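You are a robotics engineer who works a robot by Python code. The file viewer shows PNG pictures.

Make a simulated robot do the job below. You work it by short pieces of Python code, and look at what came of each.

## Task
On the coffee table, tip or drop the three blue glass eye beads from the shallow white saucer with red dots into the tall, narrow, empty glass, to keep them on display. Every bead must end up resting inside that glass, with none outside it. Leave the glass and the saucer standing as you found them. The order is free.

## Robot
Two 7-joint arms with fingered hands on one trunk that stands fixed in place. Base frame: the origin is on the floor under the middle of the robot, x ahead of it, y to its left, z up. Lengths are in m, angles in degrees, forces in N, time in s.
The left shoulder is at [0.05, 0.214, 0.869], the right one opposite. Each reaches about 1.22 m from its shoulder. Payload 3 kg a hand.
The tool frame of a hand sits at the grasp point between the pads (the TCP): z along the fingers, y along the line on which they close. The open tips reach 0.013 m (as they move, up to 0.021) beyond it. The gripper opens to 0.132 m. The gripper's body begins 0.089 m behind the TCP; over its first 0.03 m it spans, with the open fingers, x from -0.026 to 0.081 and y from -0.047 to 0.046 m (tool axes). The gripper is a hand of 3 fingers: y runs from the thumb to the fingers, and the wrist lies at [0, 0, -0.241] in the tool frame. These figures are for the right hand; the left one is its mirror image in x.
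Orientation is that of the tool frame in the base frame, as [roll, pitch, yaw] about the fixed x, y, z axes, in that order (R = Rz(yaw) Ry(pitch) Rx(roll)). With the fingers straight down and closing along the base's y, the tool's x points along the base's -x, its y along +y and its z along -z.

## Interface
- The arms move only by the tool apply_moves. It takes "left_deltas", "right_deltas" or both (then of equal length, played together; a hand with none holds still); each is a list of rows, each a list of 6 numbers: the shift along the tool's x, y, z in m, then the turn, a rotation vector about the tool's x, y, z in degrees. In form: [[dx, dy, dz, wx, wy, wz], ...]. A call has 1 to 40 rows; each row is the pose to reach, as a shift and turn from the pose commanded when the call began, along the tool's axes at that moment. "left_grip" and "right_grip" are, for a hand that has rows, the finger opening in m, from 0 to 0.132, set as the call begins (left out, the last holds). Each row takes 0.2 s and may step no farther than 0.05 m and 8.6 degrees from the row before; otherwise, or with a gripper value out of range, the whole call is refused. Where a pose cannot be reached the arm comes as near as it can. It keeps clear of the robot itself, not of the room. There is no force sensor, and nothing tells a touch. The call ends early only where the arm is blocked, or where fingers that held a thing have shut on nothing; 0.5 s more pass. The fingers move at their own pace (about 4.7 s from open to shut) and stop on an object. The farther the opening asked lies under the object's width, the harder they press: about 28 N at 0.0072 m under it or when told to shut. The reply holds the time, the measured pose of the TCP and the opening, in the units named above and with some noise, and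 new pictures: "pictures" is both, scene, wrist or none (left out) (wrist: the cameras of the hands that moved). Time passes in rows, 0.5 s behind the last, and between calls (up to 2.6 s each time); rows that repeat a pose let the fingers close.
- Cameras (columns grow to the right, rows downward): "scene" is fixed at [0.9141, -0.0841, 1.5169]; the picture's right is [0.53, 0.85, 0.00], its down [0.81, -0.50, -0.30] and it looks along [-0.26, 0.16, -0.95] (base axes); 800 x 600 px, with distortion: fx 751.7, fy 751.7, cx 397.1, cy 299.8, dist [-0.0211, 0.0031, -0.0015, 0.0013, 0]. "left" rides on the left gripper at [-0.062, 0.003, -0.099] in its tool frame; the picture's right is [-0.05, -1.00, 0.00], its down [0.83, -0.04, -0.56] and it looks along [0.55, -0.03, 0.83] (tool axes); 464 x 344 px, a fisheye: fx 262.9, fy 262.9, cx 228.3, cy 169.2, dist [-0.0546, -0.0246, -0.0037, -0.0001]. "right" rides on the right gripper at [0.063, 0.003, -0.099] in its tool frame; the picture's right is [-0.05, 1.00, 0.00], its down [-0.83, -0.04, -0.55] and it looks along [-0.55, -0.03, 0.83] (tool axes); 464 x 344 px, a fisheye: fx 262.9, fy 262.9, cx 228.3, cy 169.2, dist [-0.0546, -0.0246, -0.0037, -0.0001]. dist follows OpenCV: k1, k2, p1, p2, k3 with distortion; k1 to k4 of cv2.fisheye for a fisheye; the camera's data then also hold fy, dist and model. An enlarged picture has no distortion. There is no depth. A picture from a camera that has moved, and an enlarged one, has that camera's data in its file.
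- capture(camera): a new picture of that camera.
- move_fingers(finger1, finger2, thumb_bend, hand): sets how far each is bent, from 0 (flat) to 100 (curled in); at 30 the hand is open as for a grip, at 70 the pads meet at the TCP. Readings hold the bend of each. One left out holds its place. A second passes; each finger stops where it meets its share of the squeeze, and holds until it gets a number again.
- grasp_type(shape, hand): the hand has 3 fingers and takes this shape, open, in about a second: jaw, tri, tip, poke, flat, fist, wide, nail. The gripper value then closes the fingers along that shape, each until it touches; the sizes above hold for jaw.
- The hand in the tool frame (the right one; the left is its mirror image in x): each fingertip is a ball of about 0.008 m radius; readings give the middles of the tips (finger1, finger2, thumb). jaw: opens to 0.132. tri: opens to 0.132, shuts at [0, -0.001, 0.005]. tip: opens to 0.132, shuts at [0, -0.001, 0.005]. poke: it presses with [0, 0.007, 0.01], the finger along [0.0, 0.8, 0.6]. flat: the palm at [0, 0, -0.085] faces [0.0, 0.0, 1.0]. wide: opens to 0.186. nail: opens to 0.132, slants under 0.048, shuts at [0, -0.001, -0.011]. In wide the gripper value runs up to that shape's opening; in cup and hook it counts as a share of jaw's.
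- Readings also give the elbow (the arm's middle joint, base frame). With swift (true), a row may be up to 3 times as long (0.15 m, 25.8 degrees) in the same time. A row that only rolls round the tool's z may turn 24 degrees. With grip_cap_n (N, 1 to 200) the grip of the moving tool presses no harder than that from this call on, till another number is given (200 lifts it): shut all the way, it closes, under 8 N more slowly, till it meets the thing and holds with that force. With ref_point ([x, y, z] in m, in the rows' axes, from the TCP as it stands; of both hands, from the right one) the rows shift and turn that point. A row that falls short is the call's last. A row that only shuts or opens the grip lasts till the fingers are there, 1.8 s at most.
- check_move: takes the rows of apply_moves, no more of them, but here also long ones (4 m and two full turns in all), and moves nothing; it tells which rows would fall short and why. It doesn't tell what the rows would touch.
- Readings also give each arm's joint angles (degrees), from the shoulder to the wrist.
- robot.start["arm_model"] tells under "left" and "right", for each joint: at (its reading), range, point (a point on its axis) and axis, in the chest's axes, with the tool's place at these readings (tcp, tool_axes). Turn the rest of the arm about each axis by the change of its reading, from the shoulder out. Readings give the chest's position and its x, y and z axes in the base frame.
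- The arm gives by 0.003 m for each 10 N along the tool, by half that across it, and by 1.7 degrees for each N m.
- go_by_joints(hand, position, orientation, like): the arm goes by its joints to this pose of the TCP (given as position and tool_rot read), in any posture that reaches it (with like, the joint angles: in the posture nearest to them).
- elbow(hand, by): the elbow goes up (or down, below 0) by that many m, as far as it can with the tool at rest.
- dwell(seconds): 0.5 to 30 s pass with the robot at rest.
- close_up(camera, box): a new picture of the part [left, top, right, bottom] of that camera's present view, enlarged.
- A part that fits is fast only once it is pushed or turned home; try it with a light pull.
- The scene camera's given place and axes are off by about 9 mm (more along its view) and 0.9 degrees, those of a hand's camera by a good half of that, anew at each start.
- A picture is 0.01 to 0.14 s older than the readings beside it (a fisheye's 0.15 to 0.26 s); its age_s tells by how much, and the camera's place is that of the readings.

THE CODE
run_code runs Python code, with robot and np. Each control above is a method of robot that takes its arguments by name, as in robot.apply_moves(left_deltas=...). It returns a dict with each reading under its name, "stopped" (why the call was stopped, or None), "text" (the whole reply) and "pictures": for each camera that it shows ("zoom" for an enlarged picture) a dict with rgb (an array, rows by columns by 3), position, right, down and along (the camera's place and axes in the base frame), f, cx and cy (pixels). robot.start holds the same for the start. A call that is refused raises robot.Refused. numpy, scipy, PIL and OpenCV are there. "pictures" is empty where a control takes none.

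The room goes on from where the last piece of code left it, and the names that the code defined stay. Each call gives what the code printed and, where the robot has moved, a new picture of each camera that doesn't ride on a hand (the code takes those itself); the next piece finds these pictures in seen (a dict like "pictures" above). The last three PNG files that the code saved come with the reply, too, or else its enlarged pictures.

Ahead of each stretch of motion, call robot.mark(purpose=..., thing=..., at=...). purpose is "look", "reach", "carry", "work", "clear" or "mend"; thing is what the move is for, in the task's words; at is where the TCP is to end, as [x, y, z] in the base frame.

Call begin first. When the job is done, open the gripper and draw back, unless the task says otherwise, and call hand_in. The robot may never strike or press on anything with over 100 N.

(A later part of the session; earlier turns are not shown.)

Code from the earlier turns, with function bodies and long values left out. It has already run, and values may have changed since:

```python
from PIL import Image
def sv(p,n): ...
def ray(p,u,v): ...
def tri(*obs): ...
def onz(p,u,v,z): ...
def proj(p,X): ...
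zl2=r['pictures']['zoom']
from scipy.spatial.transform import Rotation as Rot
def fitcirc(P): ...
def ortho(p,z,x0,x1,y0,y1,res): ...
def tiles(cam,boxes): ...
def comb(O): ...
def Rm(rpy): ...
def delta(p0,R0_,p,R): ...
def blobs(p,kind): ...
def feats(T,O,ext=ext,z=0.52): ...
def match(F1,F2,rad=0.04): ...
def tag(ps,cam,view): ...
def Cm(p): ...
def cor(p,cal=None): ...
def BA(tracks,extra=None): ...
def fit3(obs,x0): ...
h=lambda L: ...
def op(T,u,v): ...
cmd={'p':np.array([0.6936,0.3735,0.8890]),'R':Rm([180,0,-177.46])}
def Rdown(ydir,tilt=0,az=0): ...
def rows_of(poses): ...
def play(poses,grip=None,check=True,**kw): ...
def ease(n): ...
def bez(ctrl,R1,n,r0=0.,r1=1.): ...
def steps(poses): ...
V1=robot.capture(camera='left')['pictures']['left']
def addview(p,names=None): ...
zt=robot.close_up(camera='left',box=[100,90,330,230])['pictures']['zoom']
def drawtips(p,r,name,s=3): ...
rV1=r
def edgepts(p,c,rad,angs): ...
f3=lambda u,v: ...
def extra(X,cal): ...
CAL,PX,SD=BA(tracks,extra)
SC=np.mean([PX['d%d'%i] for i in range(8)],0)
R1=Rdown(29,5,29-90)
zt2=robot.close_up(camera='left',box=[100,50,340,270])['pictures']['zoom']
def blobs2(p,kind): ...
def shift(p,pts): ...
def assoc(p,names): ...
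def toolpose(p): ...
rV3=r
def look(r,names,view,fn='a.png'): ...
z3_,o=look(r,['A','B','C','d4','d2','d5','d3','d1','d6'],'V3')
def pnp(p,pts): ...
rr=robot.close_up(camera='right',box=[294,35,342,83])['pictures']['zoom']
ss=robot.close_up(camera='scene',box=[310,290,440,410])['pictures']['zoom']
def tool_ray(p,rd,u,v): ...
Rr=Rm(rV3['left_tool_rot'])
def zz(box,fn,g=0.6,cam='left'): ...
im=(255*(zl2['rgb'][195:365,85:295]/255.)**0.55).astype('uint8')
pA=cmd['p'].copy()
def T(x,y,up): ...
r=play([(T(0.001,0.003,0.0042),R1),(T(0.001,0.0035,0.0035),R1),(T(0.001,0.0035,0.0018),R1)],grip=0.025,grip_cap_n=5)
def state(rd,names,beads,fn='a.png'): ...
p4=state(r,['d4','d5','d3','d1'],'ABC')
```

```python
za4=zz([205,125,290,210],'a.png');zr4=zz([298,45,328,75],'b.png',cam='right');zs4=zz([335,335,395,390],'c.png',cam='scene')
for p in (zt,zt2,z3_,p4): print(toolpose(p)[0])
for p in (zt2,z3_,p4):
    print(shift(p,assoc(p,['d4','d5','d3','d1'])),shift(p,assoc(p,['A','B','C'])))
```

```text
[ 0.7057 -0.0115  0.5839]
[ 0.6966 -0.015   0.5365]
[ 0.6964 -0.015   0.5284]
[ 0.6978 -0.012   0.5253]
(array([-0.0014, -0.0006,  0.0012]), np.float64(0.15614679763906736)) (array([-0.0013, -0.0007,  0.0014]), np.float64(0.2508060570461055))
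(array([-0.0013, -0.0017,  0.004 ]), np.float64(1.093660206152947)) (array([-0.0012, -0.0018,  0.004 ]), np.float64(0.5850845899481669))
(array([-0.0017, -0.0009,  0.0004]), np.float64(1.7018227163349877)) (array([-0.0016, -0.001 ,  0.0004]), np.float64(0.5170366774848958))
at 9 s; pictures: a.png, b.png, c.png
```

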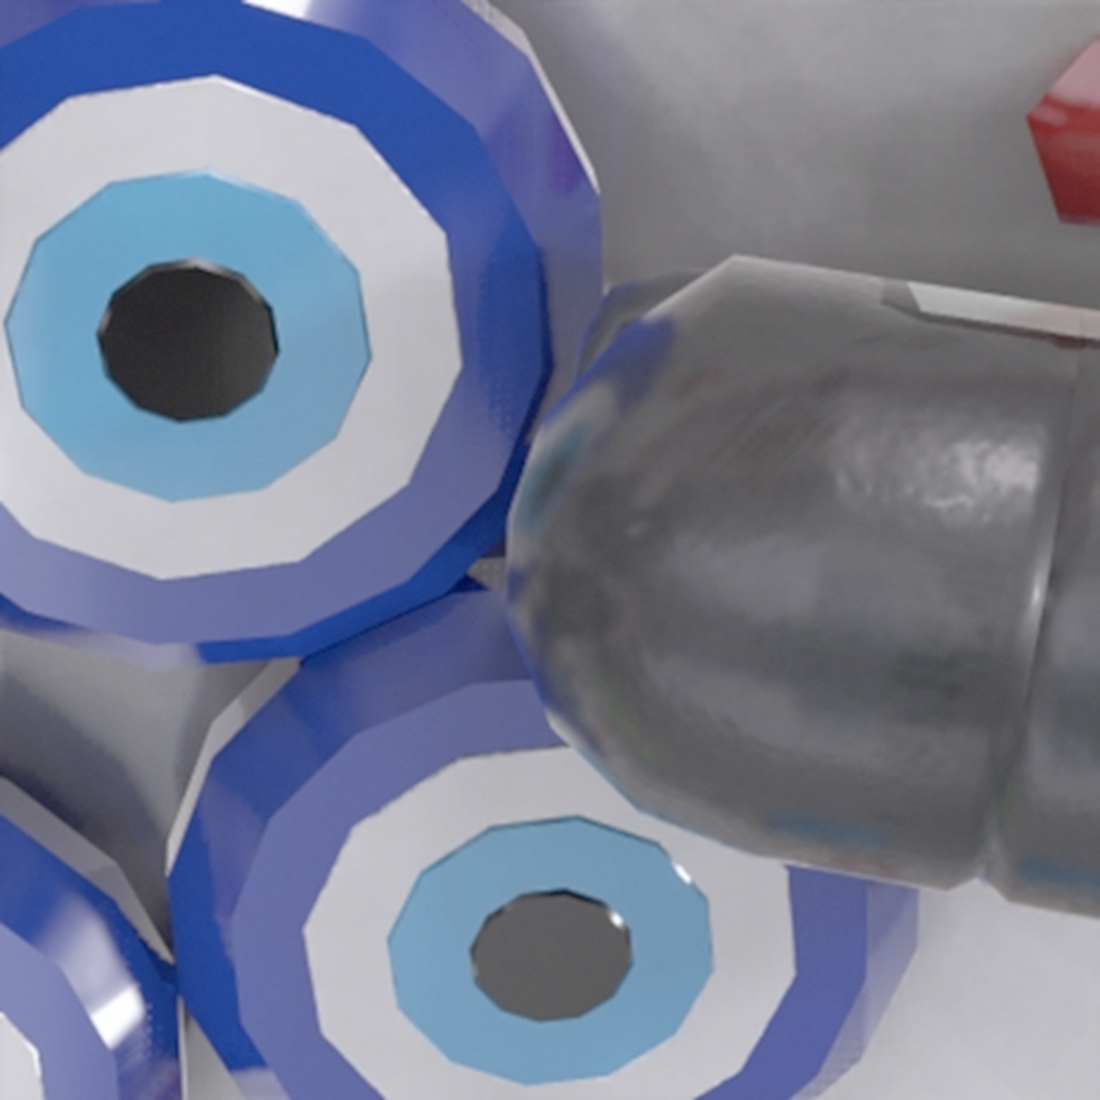

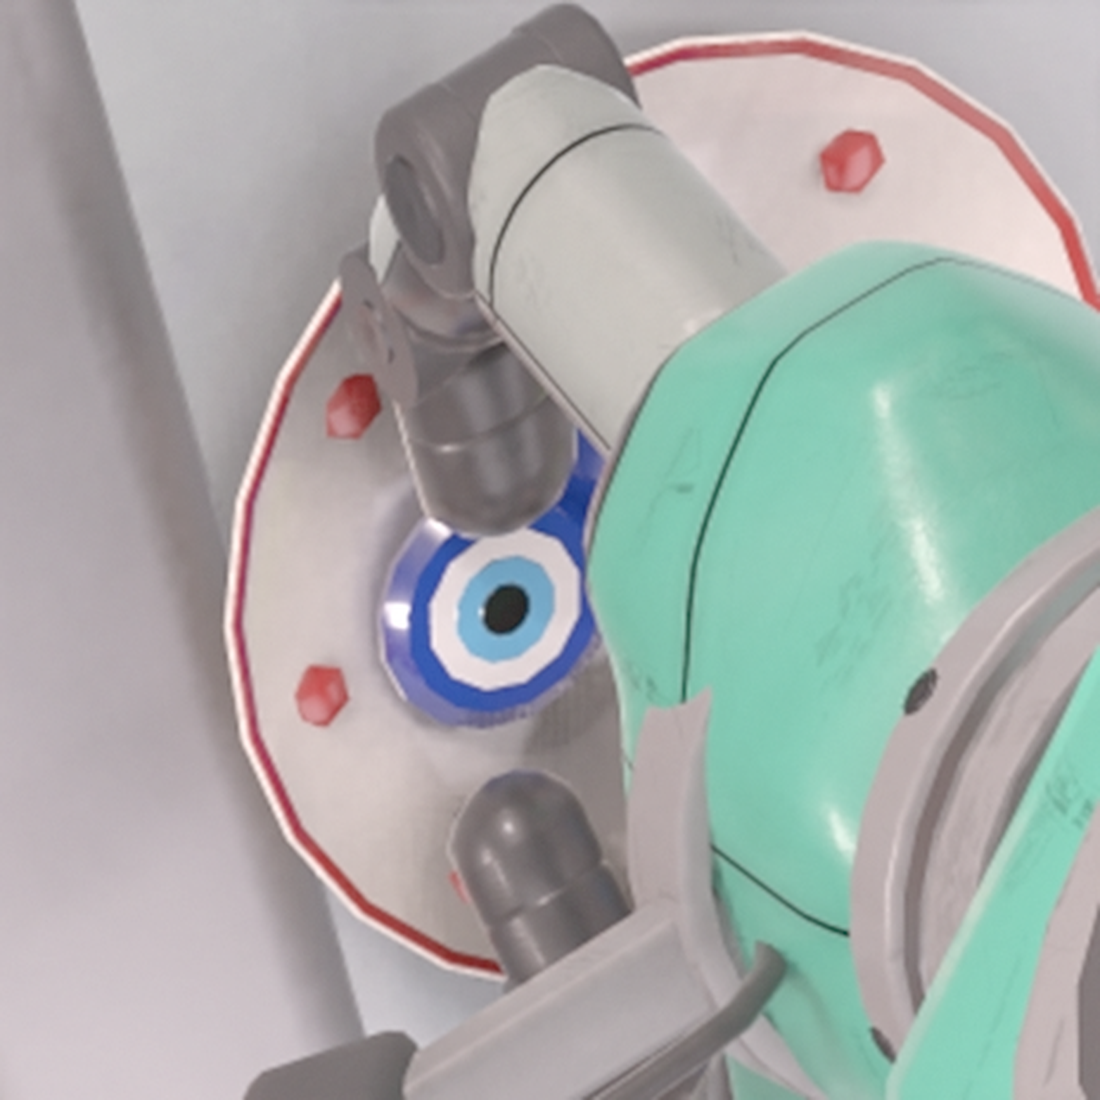

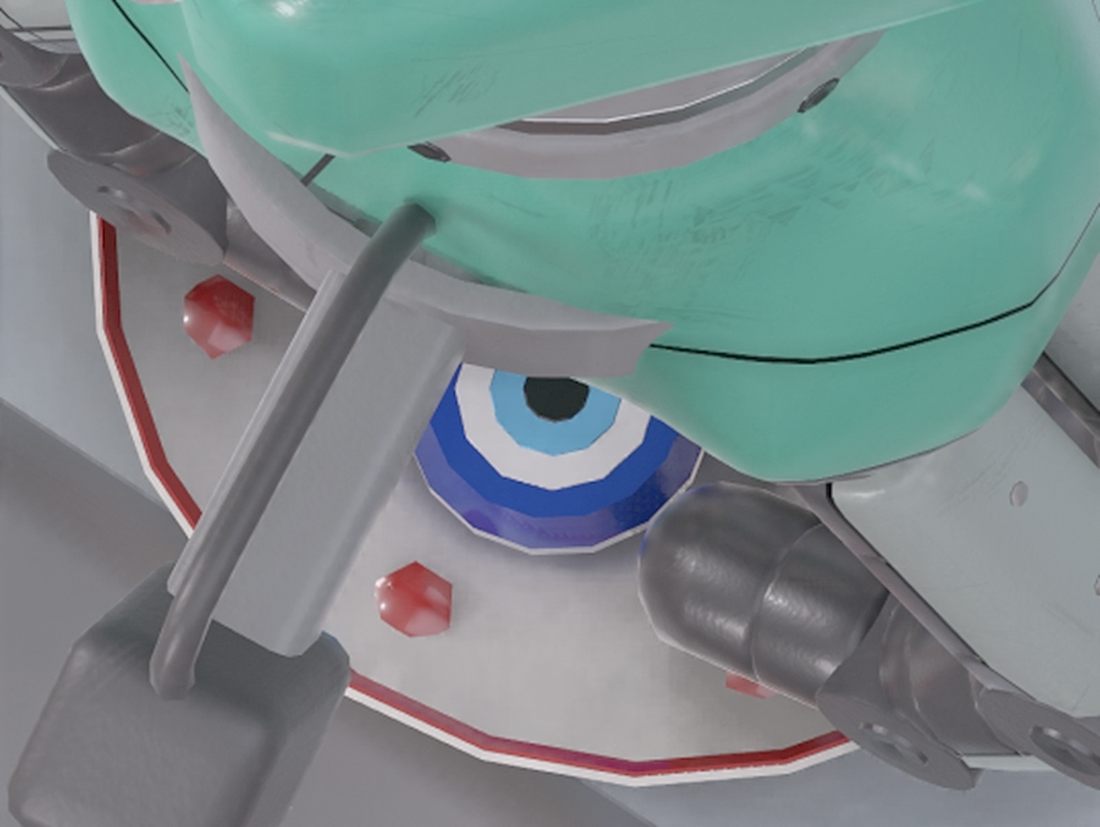

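```python
def anchored(p,uv,X):
    q=cor(p);o,d=ray(q,*uv);e=(X-o)-d*((X-o)@d);q['position']=q['position']+e;return q
def saucer_cam(p,names):
    x,e=pnp(p,assoc(p,names));q=cor(p);Ri=Rot.from_rotvec(x[3:]).inv()
    q.update(position=Ri.apply(q['position']-SC-x[:3])+SC,right=Ri.apply(q['right']),down=Ri.apply(q['down']),along=Ri.apply(q['along']))
    pp,RR=toolpose(p);return q,Ri.apply(pp-SC-x[:3])+SC,Ri*RR
def px(p,u,v,W=1100): s=p['rgb'].shape[1]/W;return ((u+.5)*s-.5,(v+.5)*s-.5)
ql,pp,RR=saucer_cam(p4,['A','B','C','d4','d5','d3','d1','d2']);print(pp,RR.as_euler('xyz',degrees=True))
qr=anchored(zr4,px(zr4,505.5,610),PX['C']);qs=anchored(zs4,px(zs4,555.5,390),PX['C'])
F=np.array([0,0,0.5227])
for nm,ob in (('f1 ball',[(ql,*px(p4,272,399,928)),(qr,*px(zr4,523,843)),(qs,*px(zs4,724,570))]),
  ('f1 ball l+r',[(ql,*px(p4,272,399,928)),(qr,*px(zr4,523,843))]),('f1 ball r+s',[(qr,*px(zr4,523,843)),(qs,*px(zs4,724,570))]),
  ('thumb disc',[(ql,*px(p4,830,464,928)),(qr,*px(zr4,379,330)),(qs,*px(zs4,131,208))]),
  ('f1 disc',[(ql,*px(p4,42,348,928)),(qs,*px(zs4,895,740))]),('dot4',[(ql,*px(p4,498,268,928)),(qr,*px(zr4,322,696)),(qs,*px(zs4,415,599))])):
    X,e=tri(*ob);print(nm,'over floor',(X-F).round(4),'r',np.hypot(*(X-SC)[:2]).round(4),'tool',RR.inv().apply(X-pp),np.round(e,4))
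for n in 'ABC': print(n,RR.inv().apply(PX[n]-[0,0,.0038]-pp))
for t_ in ([-.012,.020,-.011],[.012,.020,-.011],[0,-.021,-.011]): print(pp+RR.apply(t_)-F)
for nm,uv in (('thumb ball',(800,562)),('nail corner',(607,288)),('nail front',(580,360)),('nail back',(700,270))):
    o,d=ray(cor(za4),*px(za4,*uv));p_,R_=toolpose(za4);o=R_.inv().apply(o-p_);d=R_.inv().apply(d)
    print(nm,[(o+d*(x-o[0])/d[0]).round(4).tolist() for x in (0,-0.003,-0.005,-0.006)])
```

```text
[ 0.6993 -0.0111  0.5249] [-179.4693    4.8528  118.5021]
f1 ball over floor [ 0.7225 -0.0115  0.0178] r 0.0351 tool [-0.0126  0.0201 -0.0148] [0.0005 0.0004 0.0003]
f1 ball l+r over floor [ 0.7228 -0.0109  0.0163] r 0.0352 tool [-0.0122  0.0207 -0.0133] [0.0004 0.0004]
f1 ball r+s over floor [ 0.7225 -0.0115  0.019 ] r 0.0351 tool [-0.0127  0.0201 -0.016 ] [0.0001 0.0001]
thumb disc over floor [ 0.6665 -0.0388  0.0209] r 0.0478 tool [-0.0102 -0.0422 -0.0176] [0.0003 0.0002 0.0005]
f1 disc over floor [ 0.7442 -0.0073  0.0228] r 0.0547 tool [-0.0197  0.0411 -0.0194] [0.0002 0.0002]
dot4 over floor [ 0.7075 -0.0351  0.007 ] r 0.0414 tool [-0.0253 -0.0043 -0.0026] [0.0002 0.0001 0.0001]
A [ 0.0212 -0.0167 -0.003 ]
B [ 0.0301  0.0101 -0.004 ]
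C [-0.0025 -0.0026 -0.0011]
[ 0.7222 -0.0113  0.014 ]
[0.7108 0.0098 0.012 ]
[ 0.6805 -0.0203  0.0133]
thumb ball [[0.0, -0.0223, -0.0122], [-0.003, -0.0213, -0.0168], [-0.005, -0.0206, -0.0198], [-0.006, -0.0203, -0.0214]]
nail corner [[0.0, -0.0175, 0.005], [-0.003, -0.0167, -0.0005], [-0.005, -0.0162, -0.0042], [-0.006, -0.016, -0.006]]
nail front [[0.0, -0.0161, -0.0002], [-0.003, -0.0155, -0.0055], [-0.005, -0.015, -0.0089], [-0.006, -0.0148, -0.0107]]
nail back [[0.0, -0.021, 0.0067], [-0.003, -0.02, 0.0011], [-0.005, -0.0194, -0.0026], [-0.006, -0.0191, -0.0045]]
at 9 s; pictures: none, as the robot has not moved
```

```python
R2=Rdown(29,7,29-90)*Rot.from_euler('x',-1,degrees=True)
print(R2.apply([0,-0.02,0]),R2.apply([-0.012,0,0]))
r=play([(T(0.0005,0.0018,0.0015),R2),(T(0.0005,0.0015,0.0003),R2),(T(0.0005,0.0018,-0.001),R2)]);rV5=r
def state(names,fn='a.png',w=None):
    p=robot.close_up(camera='left',box=[100,50,340,270])['pictures']['zoom'];tag([p],'left','x')
    Image.fromarray((255*(p['rgb']/255.)**0.8).astype('uint8')).resize((928,928),Image.LANCZOS).save(fn)
    q,pp,RR=saucer_cam(p,names);print(list(assoc(p,names)),'hand in saucer frame',pp,RR.as_euler('xyz',degrees=True),'picture pose',toolpose(p)[0],'cmd',cmd['p'])
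    for b in blobs2(p,'cyan'):
        X=onz(q,*b[:2],0.53);print('  bead',X,'tool',RR.inv().apply(X-[0,0,0.0038]-pp),b[2])
    return p
p5=state(['d4','d5','d3','d1','d2','A'])
za5=zz([205,125,290,210],'b.png');zr5=zz([298,45,328,75],'c.png',cam='right')
```

```text
[-0.0175 -0.0097 -0.0003] [ 0.0058 -0.0104  0.0015]
t 10.6 stopped None pos [0.6994, -0.0155, 0.5258] cmd [ 0.697  -0.0141  0.5232] rot [179.1, 7.1, 119.2] w 0.0242 
 tips [[-0.0122, 0.0198, -0.0113], [0.0123, 0.0189, -0.0113], [0.0009, -0.0187, -0.0127]] bend [68.0, 69.0, 52.0] q [-4.7, 27.1, -10.2, 15.1, 12.2, 10.8, 44.1]
['d4', 'd5', 'd3', 'd1', 'd2', 'A'] hand in saucer frame [ 0.7007 -0.0121  0.5244] [179.0789   6.9362 117.3808] picture pose [ 0.6985 -0.0129  0.527 ] cmd [ 0.697  -0.0141  0.5232]
  bead [0.6937 0.0204 0.53  ] tool [ 0.0316  0.0088 -0.0055] 899.0
  bead [ 0.6744 -0.0004  0.53  ] tool [ 0.0222 -0.0179 -0.0048] 1022.0
  bead [ 0.6982 -0.0149  0.53  ] tool [-0.0015 -0.0035 -0.0017] 1415.5
at 11 s; pictures: scene, a.png, b.png, c.png
```

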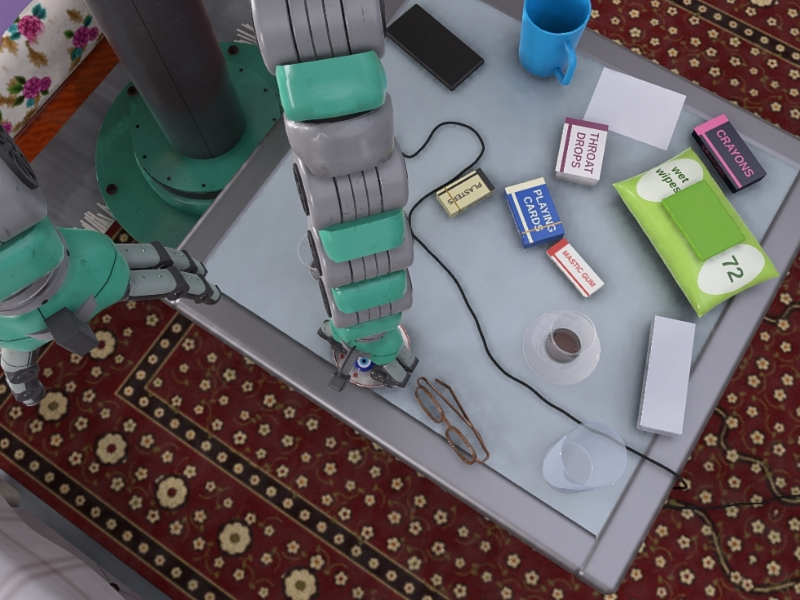

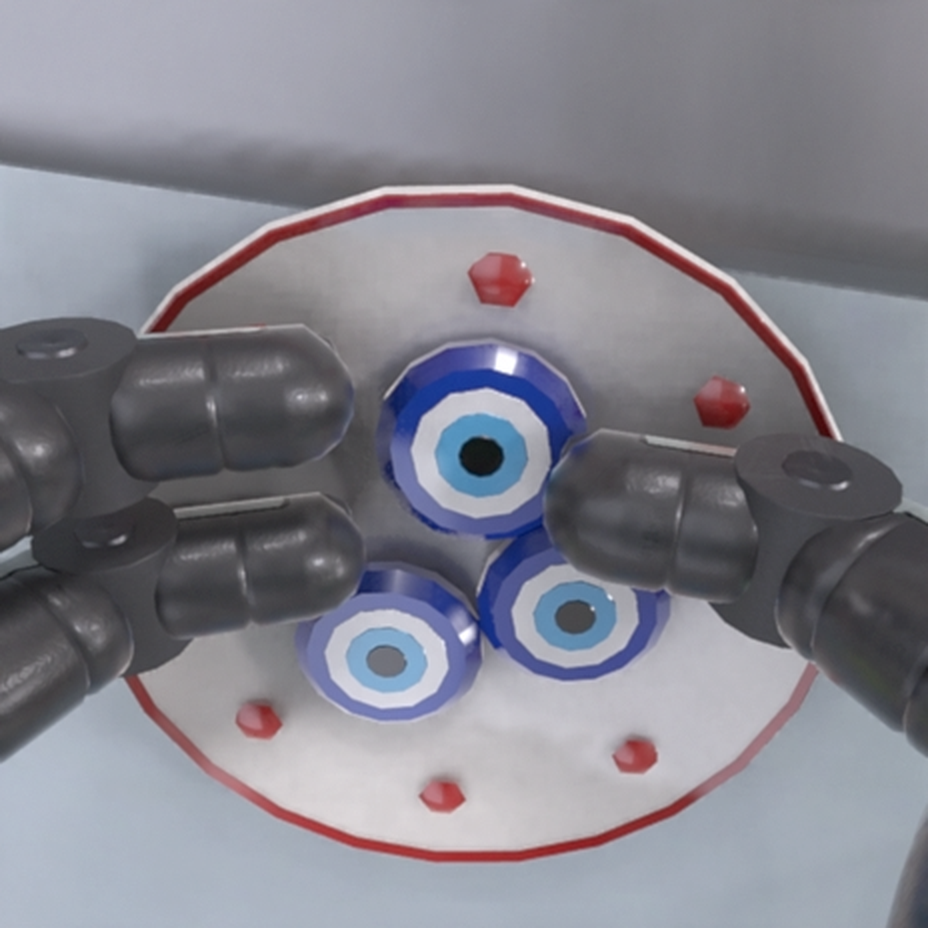

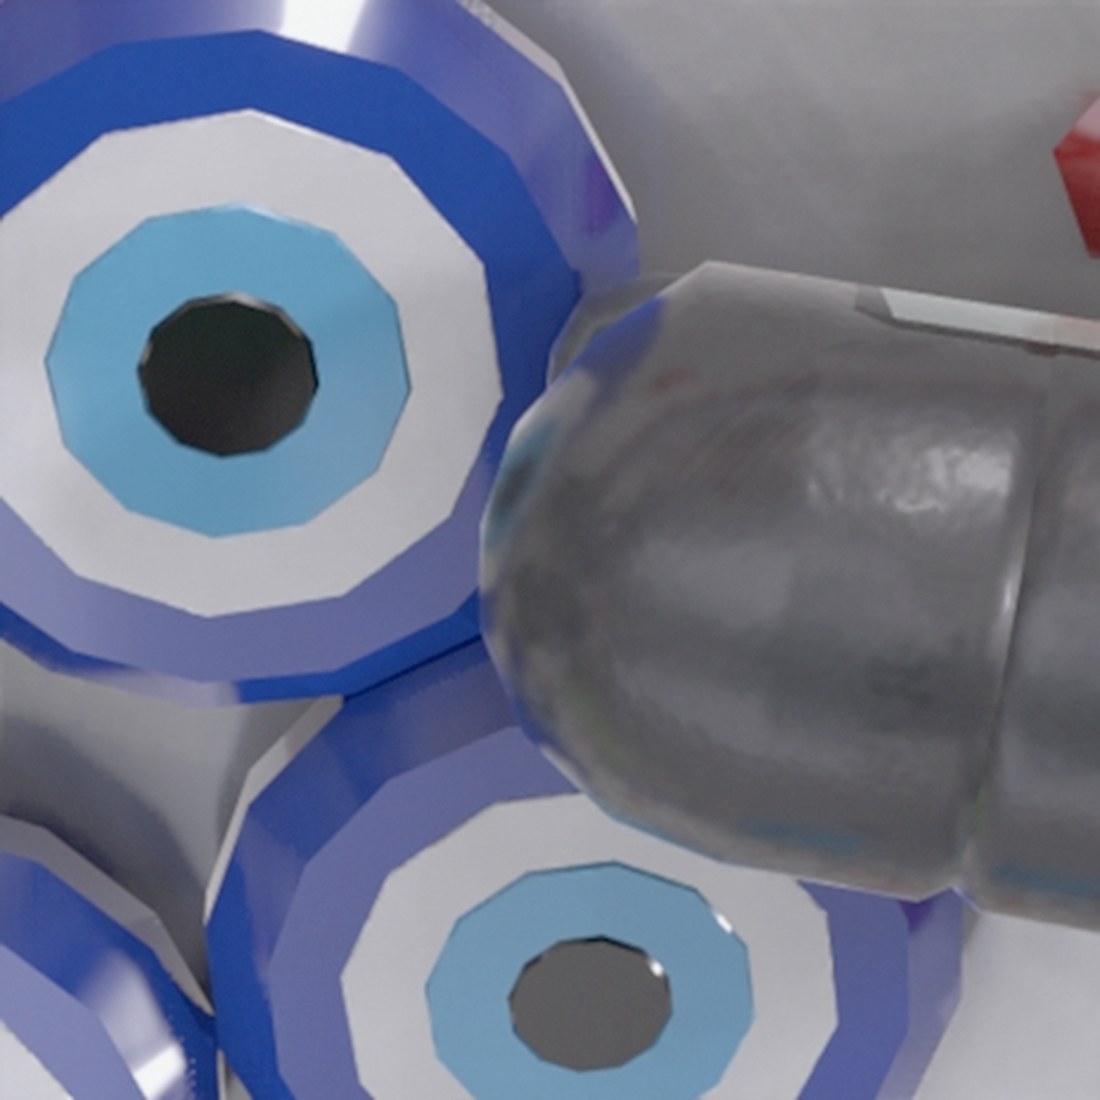

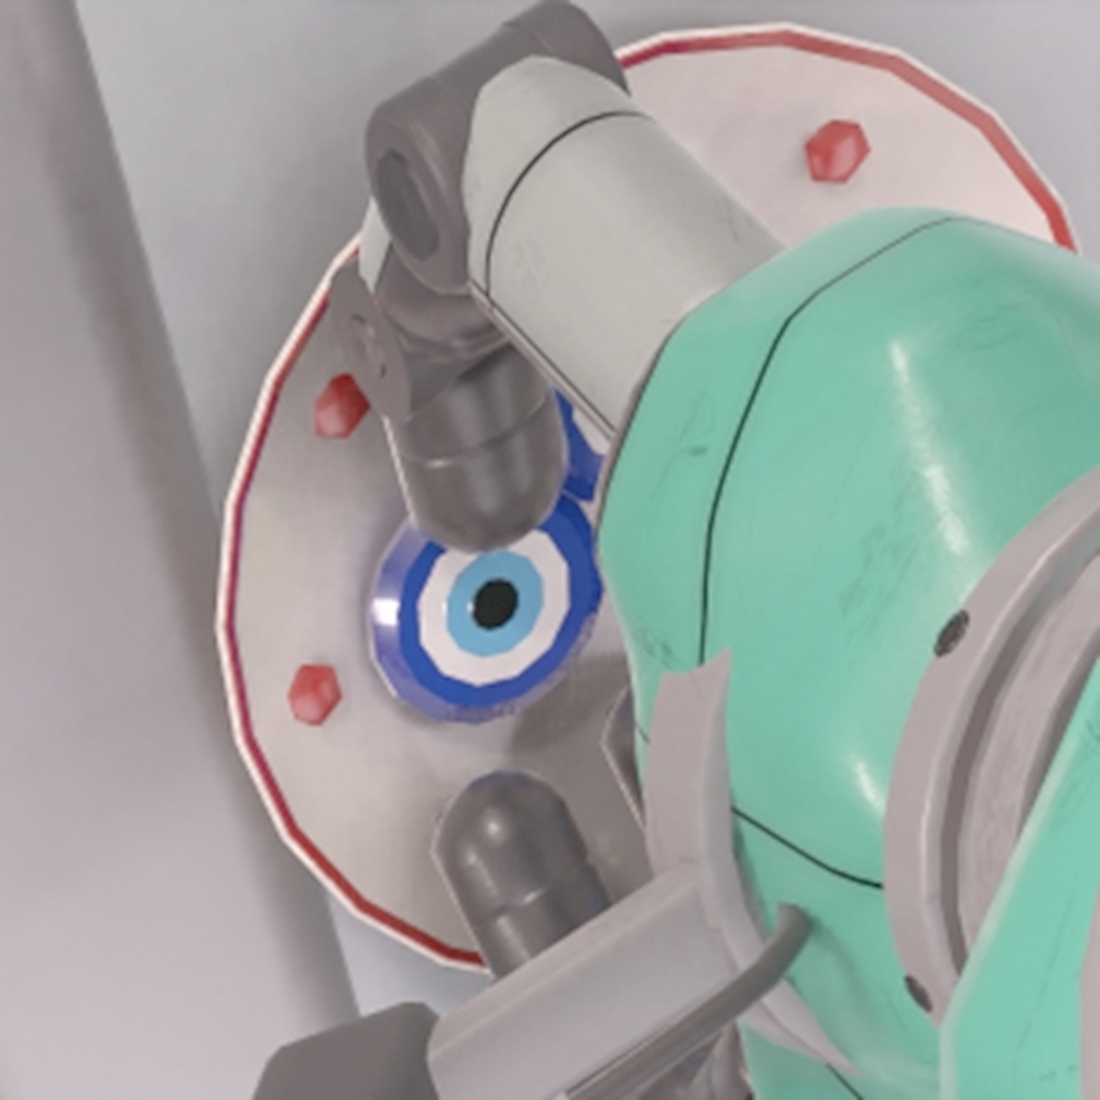

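```python
robot.mark(purpose='mend',thing='first blue glass eye bead',at=[0.697,-0.015,0.585])
R3=Rdown(29,4,29-90)
r=play(bez([[0.6965,-0.0152,0.585]],R3,6))
r=robot.grasp_type(shape='tip',hand='left');print(r['left_width'],r['left_fingertips'],r['time'])
robot.mark(purpose='reach',thing='first blue glass eye bead',at=[0.696,-0.016,0.537])
p0=cmd['p'].copy();p1=np.array([0.6955,-0.0160,0.555])
ps=[(p0+(p1-p0)*e**1.6,R3) for e in ease(16)]
r=play(ps,grip=0.029,grip_cap_n=200)
p6=state(['d4','d5','d3','d1','d2','A','B','C'])
```

```text
t 12.6 stopped None pos [0.6968, -0.0167, 0.5869] cmd [ 0.6965 -0.0152  0.585 ] rot [-179.9, 4.2, 119.2] w 0.026 
 tips [[-0.0122, 0.0198, -0.0113], [0.013, 0.0195, -0.0105], [0.0, -0.0218, -0.0117]] bend [68.0, 68.0, 52.0] q [-5.8, 25.0, -10.1, 15.2, 11.9, 13.5, 45.9]
0.123 [[-0.0122, 0.0685, 0.006], [0.0119, 0.0699, 0.0063], [-0.0003, -0.0723, 0.005]] 13.5
t 19.1 stopped None pos [0.696, -0.0157, 0.5556] cmd [ 0.6955 -0.016   0.555 ] rot [-179.9, 4.2, 119.2] w 0.028 
 tips [[-0.0121, 0.0229, 0.0061], [0.0118, 0.0228, 0.005], [0.0006, -0.0224, 0.003]] bend [61.0, 61.0, 62.0] q [-5.7, 26.2, -10.1, 14.7, 10.3, 13.0, 46.9]
['d4', 'd5', 'd3', 'd1', 'd2', 'A', 'B', 'C'] hand in saucer frame [ 0.6982 -0.0138  0.5535] [-179.5688    3.7559  117.8967] picture pose [ 0.6945 -0.0165  0.5556] cmd [ 0.6955 -0.016   0.555 ]
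  bead [0.6941 0.0203 0.53  ] tool [0.0338 0.0125 0.025 ] 616.0
  bead [0.6728 0.0002 0.53  ] tool [ 0.026  -0.0157  0.0257] 675.5
  bead [ 0.6971 -0.0149  0.53  ] tool [ 0.0014 -0.0014  0.0272] 889.0
at 19 s; pictures: scene, a.png
```

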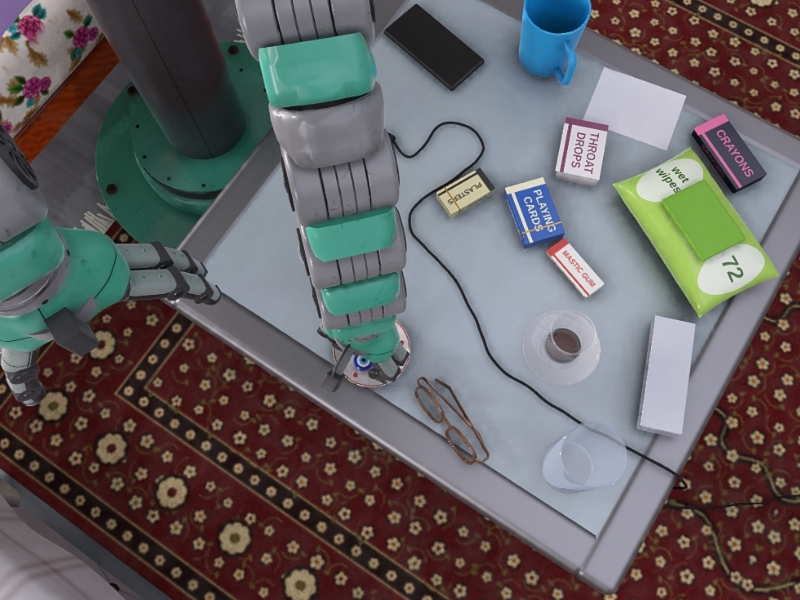

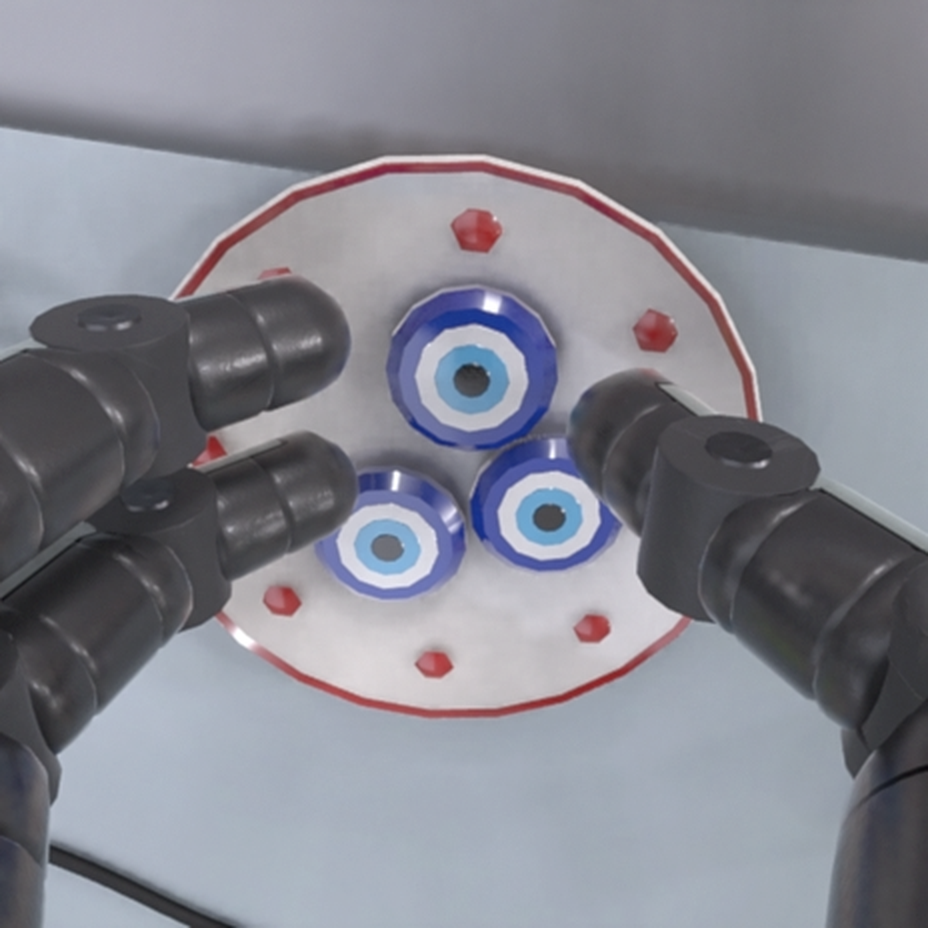

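```python
DOTS=['d%d'%i for i in range(8)]
def assoc(p,names):
    pts={}
    for n in names:
        bl=blobs2(p,'red' if n[0]=='d' else 'cyan');q=cor(p);c=proj(q,PX[n])[0]
        if not bl: continue
        d=[np.hypot(b[0]-c[0],b[1]-c[1]) for b in bl];i=int(np.argmin(d))
        if d[i]<30: pts[n]=bl[i][:2]
    return pts
q,pp,RR=saucer_cam(p6,['d4','d5','d3','d1','d2']);print(pp,RR.as_euler('xyz',degrees=True))
for b in blobs2(p6,'cyan'):
    X=onz(q,*b[:2],0.53);ct=RR.inv().apply(X-[0,0,0.0038]-pp);print(X,ct)
def tipray(p,uv,x):
    o,d=ray(cor(p),*px(p,*uv,928));p_,R_=toolpose(p);o=R_.inv().apply(o-p_);d=R_.inv().apply(d);return o+d*(x-o[0])/d[0]
print(tipray(p6,(292,337),-.012),tipray(p6,(306,483),.012),tipray(p6,(627,428),0))
d=ct-np.array([-0.001,0.0012,0.0083]);print(d)
p1=cmd['p']+R3.apply(d)
r=play(bez([p1+[0,0,0.012],p1],R3,5))
p7=state(['d4','d5','d3','d1','d2'])
```

```text
[ 0.6976 -0.014   0.5541] [-179.8385    4.1084  117.6429]
[0.6937 0.0204 0.53  ] [0.0341 0.0125 0.0255]
[0.6723 0.0003 0.53  ] [ 0.0263 -0.0158  0.0261]
[ 0.6965 -0.0149  0.53  ] [ 0.0017 -0.0014  0.0278]
[-0.012   0.022   0.0054] [0.012  0.0224 0.0074] [ 0.     -0.0241  0.0075]
[ 0.0027 -0.0026  0.0195]
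t 20.6 stopped None pos [0.6934, -0.0141, 0.5393] cmd [ 0.6926 -0.0161  0.5353] rot [-179.9, 4.5, 119.2] w 0.0285 
 tips [[-0.0126, 0.0199, 0.0043], [0.0115, 0.0215, 0.0061], [-0.0002, -0.0204, 0.0032]] bend [63.0, 61.0, 62.0] q [-5.6, 26.7, -10.0, 14.7, 9.9, 12.3, 46.9]
['d4', 'd5', 'd3', 'd1', 'd2'] hand in saucer frame [ 0.6948 -0.0112  0.5378] [-179.9555    4.4799  118.4344] picture pose [ 0.6934 -0.0141  0.5398] cmd [ 0.6926 -0.0161  0.5353]
  bead [0.6925 0.0211 0.53  ] tool [0.0303 0.0133 0.0092] 751.5
  bead [0.6723 0.0003 0.53  ] tool [ 0.0216 -0.0143  0.0099] 849.5
  bead [ 0.6966 -0.0149  0.53  ] tool [-0.0032 -0.0002  0.0119] 1172.5
at 21 s; pictures: scene, a.png
```

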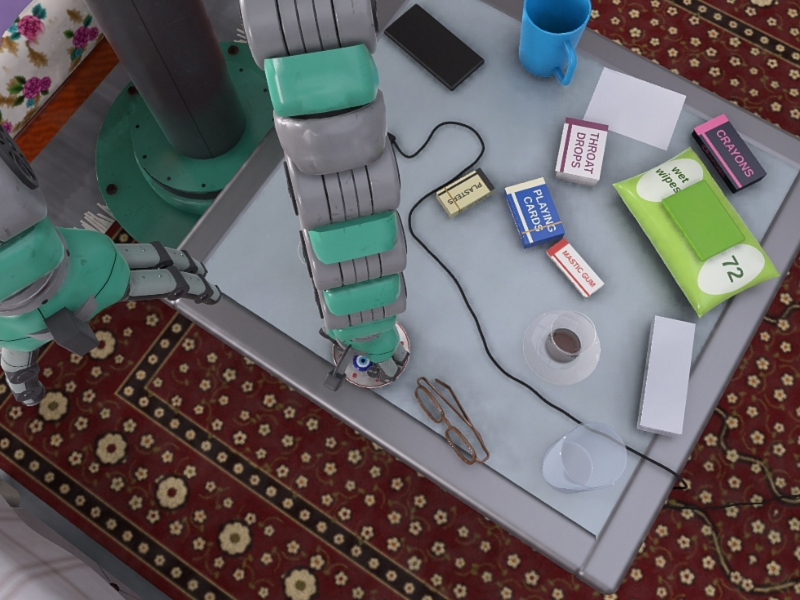

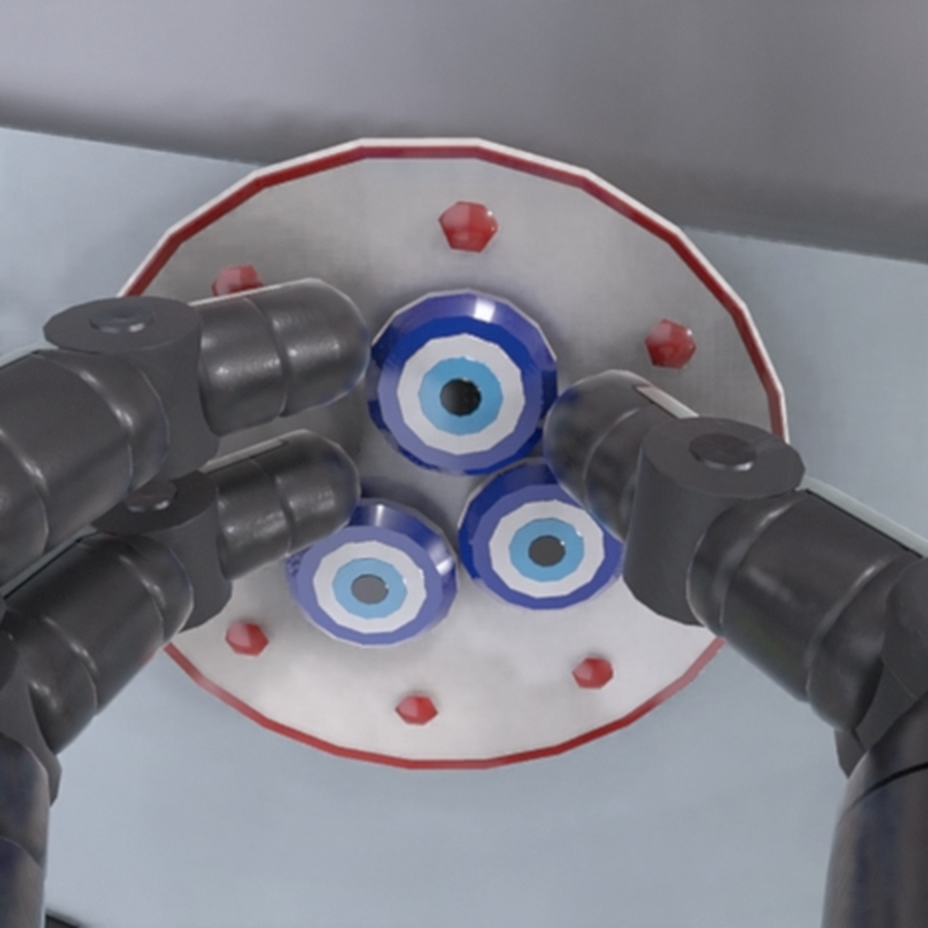

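```python
p1=cmd['p'].copy()
r=play([(p1+[0,0,z],R3) for z in (0.001,0.002,0.0025,0.0025)],grip=0.0,grip_cap_n=6)
p8=state(['d4','d5','d3','d1','d2'])
```

```text
t 21.9 stopped None pos [0.6937, -0.0142, 0.5394] cmd [ 0.6926 -0.0161  0.5378] rot [179.9, 4.2, 119.1] w 0.0191 
 tips [[-0.0123, 0.0175, 0.0049], [0.012, 0.0142, 0.006], [0.0002, -0.019, 0.0039]] bend [64.0, 66.0, 63.0] q [-5.7, 26.7, -10.1, 14.7, 9.3, 12.4, 47.5]
['d4', 'd5', 'd3', 'd1', 'd2'] hand in saucer frame [ 0.6959 -0.0099  0.5383] [179.9193   4.1093 117.4732] picture pose [ 0.6934 -0.014   0.539 ] cmd [ 0.6926 -0.0161  0.5378]
  bead [0.6899 0.0209 0.53  ] tool [0.0309 0.0089 0.0099] 725.5
  bead [ 0.6717 -0.      0.53  ] tool [ 0.0208 -0.0169  0.0106] 854.0
  bead [ 0.6974 -0.0144  0.53  ] tool [-0.0038 -0.0008  0.0124] 1172.0
at 22 s; pictures: scene, a.png
```

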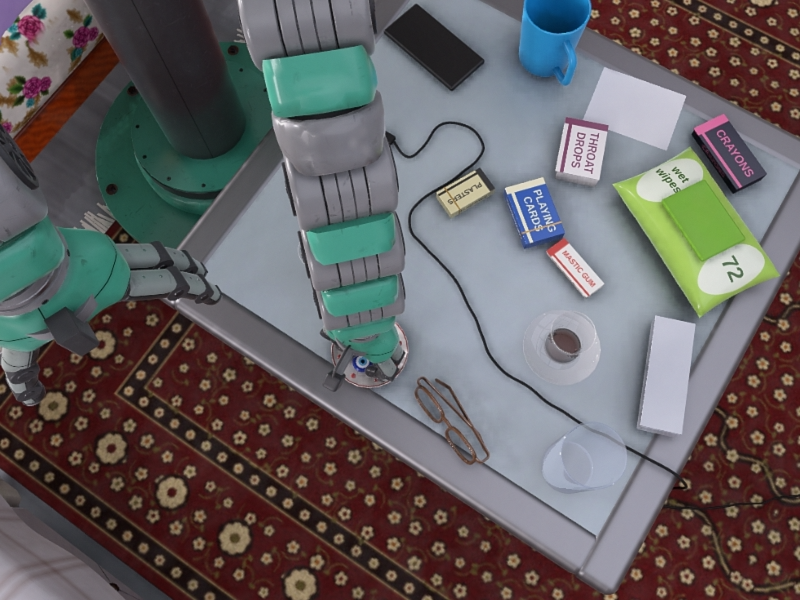

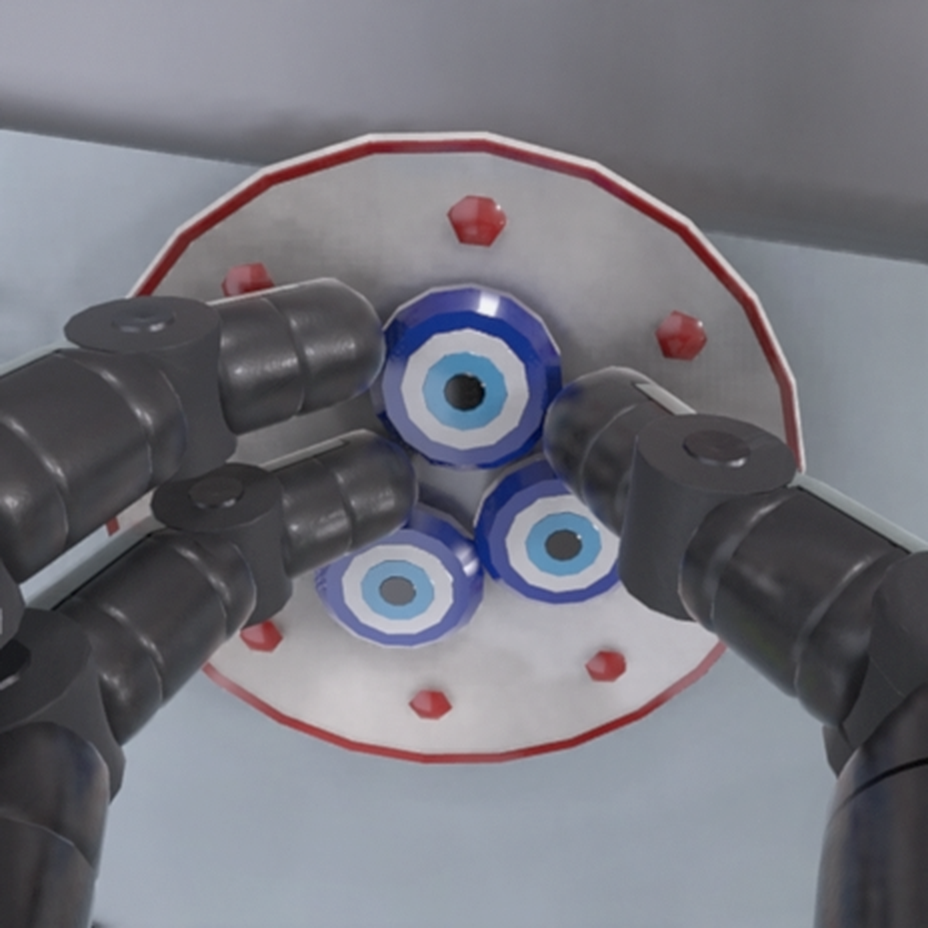

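```python
robot.mark(purpose='carry',thing='first blue glass eye bead',at=[0.950,0.132,0.695])
p1=cmd['p'].copy()
r=play([(p1+[0,0,z],R3) for z in (0.003,0.009,0.017,0.025)])
def held(fn='a.png'):
    p=robot.close_up(camera='left',box=[140,70,300,220])['pictures']['zoom'];tag([p],'left','x')
    Image.fromarray((255*(p['rgb']/255.)**0.8).astype('uint8')).resize((928,928),Image.LANCZOS).save(fn)
    print(np.round(blobs2(p,'cyan'),1));return p
p9=state(['d4','d5','d3','d1','d2']);print(blobs2(p8,'cyan'),blobs2(p9,'cyan'))
```

```text
t 23.3 stopped stopped in row 4 (left hand): the held thing left the tool; the commanded pose is now the measured one pos [0.6922, -0.0153, 0.5619] cmd [ 0.6926 -0.0161  0.5628] rot [-179.9, 4.2, 119.1] w 0.005 
 tips [[-0.0123, 0.0129, 0.0047], [0.0112, 0.0071, 0.0056], [-0.0004, -0.0121, 0.0039]] bend [67.0, 70.0, 68.0] q [-5.9, 25.8, -10.0, 15.2, 11.1, 12.8, 46.2]
['d4', 'd3', 'd2'] hand in saucer frame [ 0.6949 -0.009   0.5591] [179.977    4.2362 116.8193] picture pose [ 0.6929 -0.0145  0.5614] cmd [ 0.6926 -0.0161  0.5628]
  bead [ 0.6977 -0.0148  0.53  ] tool [-0.004  -0.0001  0.0333] 923.5
[(198.4401562141052, 294.5122903744544, 725.5), (281.20101483216234, 271.6608118657299, 854.0), (232.19880546075086, 194.85878839590444, 1172.0)] [(232.85832882151234, 165.490525175961, 923.5)]
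at 23 s; pictures: scene, a.png
```

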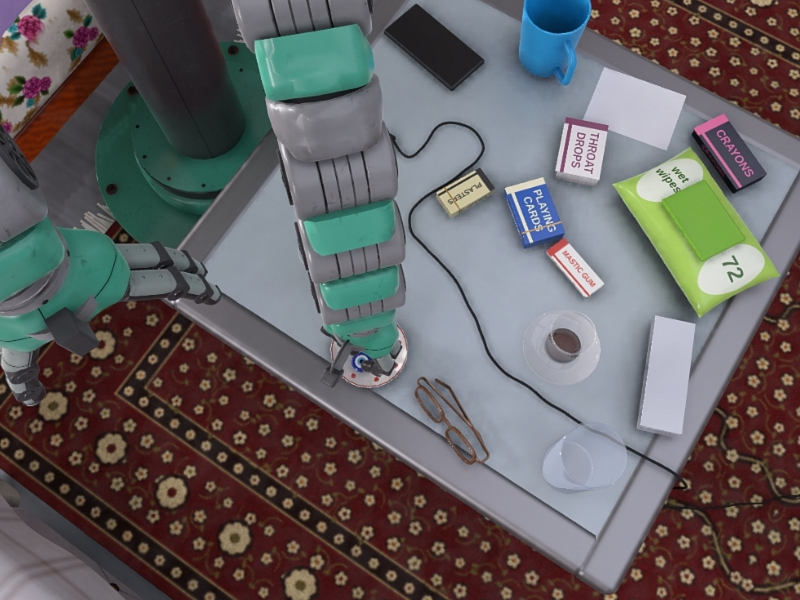

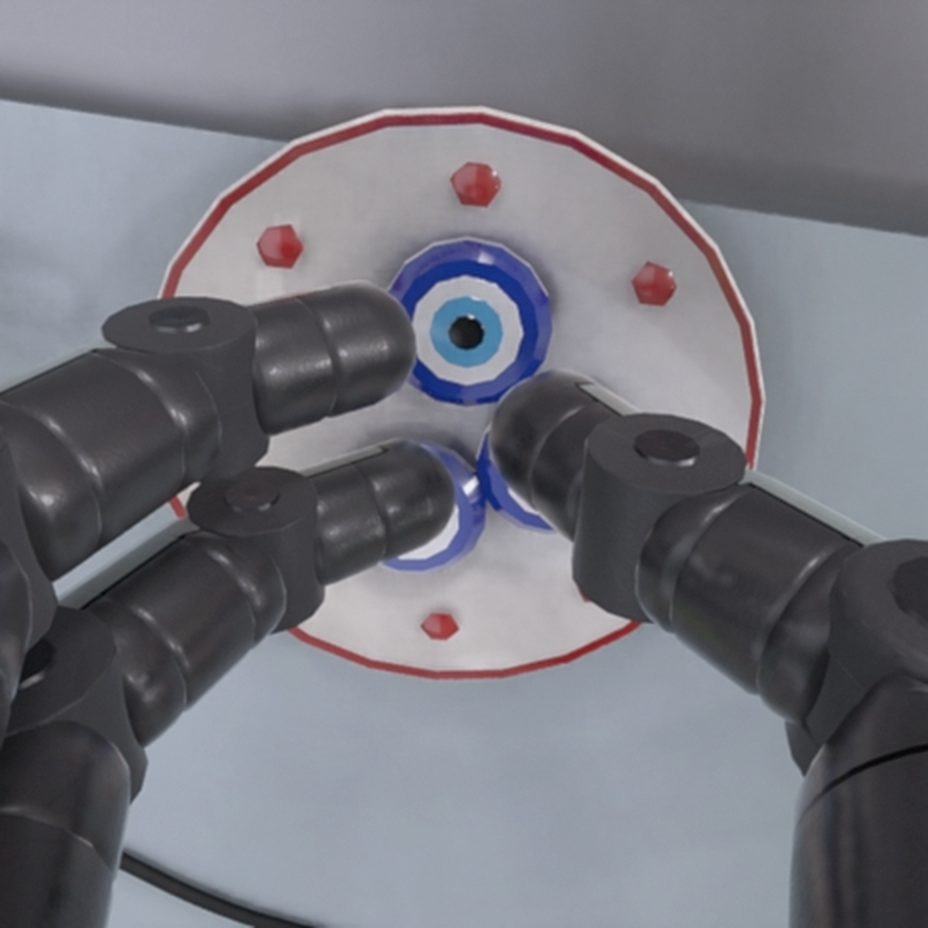

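```python
cmd['p']=np.array([0.6925,-0.0150,0.5617]);cmd['R']=Rm([-179.95,4.2,119.1])
def pourpose(th,lipx,lipz,az=-5,G=G,lip=np.array([0.052,0,0.003]),lat=0):
    R=Rdown(90+az,th,az);e=np.array([np.cos(np.radians(az)),np.sin(np.radians(az)),0]);n=np.array([-e[1],e[0],0])
    return G[:3]+e*lipx+n*lat+[0,0,lipz]-R.apply(lip),R
for th,lx,lz in ((15,-0.07,0.03),(20,-0.04,0.025),(22,-0.02,0.02),(25,-0.01,0.015),(25,0.01,0.015),(28,0.0,0.012),(30,0.0,0.012),(30,0.012,0.012),(33,0.012,0.01),(36,0.012,0.01),(50,0.012,0.004),(70,0.012,0.002),(90,0.012,0.002),(100,0.012,0.002)):
    ps=[(np.array([0.75,0.05,0.7]),Rdown(85,5,-5)),pourpose(th,lx,lz)]
    print(th,lx,ps[1][0],robot.check_move(left_deltas=rows_of(ps))['text'].split('\n')[0][:150])
# simple sliding model of three beads in the tilting dish
rho=np.array([0,18.5,20,29,31,39,43,52,60])*1e-3;slp=np.radians([0,0,16,16,11,11,24,26,26])
def sim(P0,mu,rate=12):
    P=P0.copy();V=np.zeros((3,2));dt=5e-4;alive=np.ones(3,bool);out=[];th=np.arctan(mu)*0.98
    while alive.any() and th<1.9:
        th+=np.radians(rate)*dt;r_=np.linalg.norm(P,axis=1);s=np.interp(r_,rho,slp);u=P/r_[:,None];t=np.c_[-u[:,1],u[:,0]]
        gx,gz=9.81*np.sin(th),9.81*np.cos(th)
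        a=((gx*u[:,0]*np.cos(s)-gz*np.sin(s))[:,None]*u+(gx*t[:,0])[:,None]*t);N=np.maximum(gz*np.cos(s)+gx*u[:,0]*np.sin(s),0)
        for i in range(3):
            for j in range(i):
                if alive[i] and alive[j]:
                    d=P[i]-P[j];L=np.linalg.norm(d)
                    if L<0.028: n=d/L;f=max(1e5*(0.028-L)-300*((V[i]-V[j])@n),0);a[i]+=f*n;a[j]-=f*n
        V+=a*dt;sp=np.linalg.norm(V,axis=1)+1e-12;V*=np.maximum(0,1-mu*N*dt/sp)[:,None];P+=V*dt*alive[:,None]
        for i in range(3):
            if alive[i] and r_[i]>0.052: alive[i]=False;out.append((round(np.degrees(th)),round(P[i,1]*1e3),round(V[i,0],2),round(V[i,1],2)))
    return [tuple(float(x) for x in o) for o in out]
Bp=np.array([[-18.6,-2.6],[-0.4,18.5],[7.4,-17.4]])*1e-3
for pd in (160,175,190,205):
    c,s=np.cos(np.radians(pd)),np.sin(np.radians(pd));P0=Bp@np.array([[c,-s],[s,c]])
    for mu in (0.2,0.5,0.9): print(pd,mu,sim(P0,mu))
```

```text
15 -0.07 [0.9353 0.1337 0.7169] every row is in reach
20 -0.04 [0.9636 0.1312 0.7161] left hand would fall short: row 2 (row 2: the arm can't take that pose from this posture; short by 0.011 m and 1.0 degrees; no clear posture reaches t
22 -0.02 [0.9828 0.1296 0.7128] left hand would fall short: row 2 (row 2: the arm can't take that pose from this posture; short by 0.027 m and 2.0 degrees; no clear posture reaches t
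25 -0.01 [0.9915 0.1288 0.7102] left hand would fall short: row 2 (row 2: the arm can't take that pose from this posture; short by 0.021 m and 2.0 degrees; no clear posture reaches t
25 0.01 [1.0115 0.127  0.7102] left hand would fall short: row 2 (row 2: the arm can't take that pose from this posture; short by 0.053 m and 4.0 degrees; no clear posture reaches t
28 0.0 [1.0002 0.128  0.7096] left hand would fall short: row 2 (row 2: the arm can't take that pose from this posture; short by 0.013 m and 1.0 degrees; no clear posture reaches t
30 0.0 [0.9992 0.1281 0.7111] every row is in reach
30 0.012 [1.0111 0.1271 0.7111] left hand would fall short: row 2 (row 2: the arm can't take that pose from this posture; short by 0.018 m and 2.0 degrees; no clear posture reaches t
33 0.012 [1.0096 0.1272 0.7114] every row is in reach
36 0.012 [1.0079 0.1274 0.7135] every row is in reach
50 0.012 [0.9988 0.1282 0.7163] every row is in reach
70 0.012 [0.9827 0.1296 0.7224] every row is in reach
90 0.012 [0.9648 0.1311 0.7245] every row is in reach
100 0.012 [0.9558 0.1319 0.7232] every row is in reach
160 0.2 [(29.0, 0.0, 0.03, -0.01), (31.0, 15.0, 0.13, -0.02), (32.0, -9.0, 0.12, 0.03)]
160 0.5 [(43.0, 4.0, 0.03, 0.01), (45.0, -13.0, 0.09, -0.0), (46.0, 14.0, 0.08, -0.02)]
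160 0.9 [(57.0, 6.0, 0.03, 0.01), (60.0, 14.0, 0.06, -0.01), (68.0, -13.0, 0.06, 0.01)]
175 0.2 [(32.0, 1.0, 0.08, -0.0), (33.0, -14.0, 0.19, -0.0), (33.0, 14.0, 0.19, -0.0)]
175 0.5 [(47.0, 2.0, 0.07, 0.0), (48.0, -14.0, 0.19, -0.0), (48.0, 14.0, 0.2, -0.01)]
175 0.9 [(61.0, 3.0, 0.09, 0.0), (63.0, -15.0, 0.16, 0.02), (63.0, 14.0, 0.21, -0.02)]
190 0.2 [(32.0, 0.0, 0.08, 0.0), (33.0, 14.0, 0.19, 0.0), (33.0, -14.0, 0.19, 0.0)]
190 0.5 [(47.0, 0.0, 0.08, -0.0), (48.0, 14.0, 0.2, -0.0), (48.0, -14.0, 0.2, 0.0)]
190 0.9 [(61.0, 0.0, 0.1, -0.0), (63.0, 15.0, 0.18, -0.02), (63.0, -15.0, 0.19, 0.02)]
205 0.2 [(32.0, -1.0, 0.07, 0.0), (33.0, 14.0, 0.19, 0.0), (33.0, -14.0, 0.19, 0.0)]
205 0.5 [(47.0, -3.0, 0.07, -0.0), (48.0, 14.0, 0.19, 0.0), (48.0, -14.0, 0.2, 0.01)]
205 0.9 [(61.0, -4.0, 0.08, -0.0), (62.0, 15.0, 0.13, -0.02), (62.0, -14.0, 0.2, 0.02)]
at 23 s; pictures: scene
```

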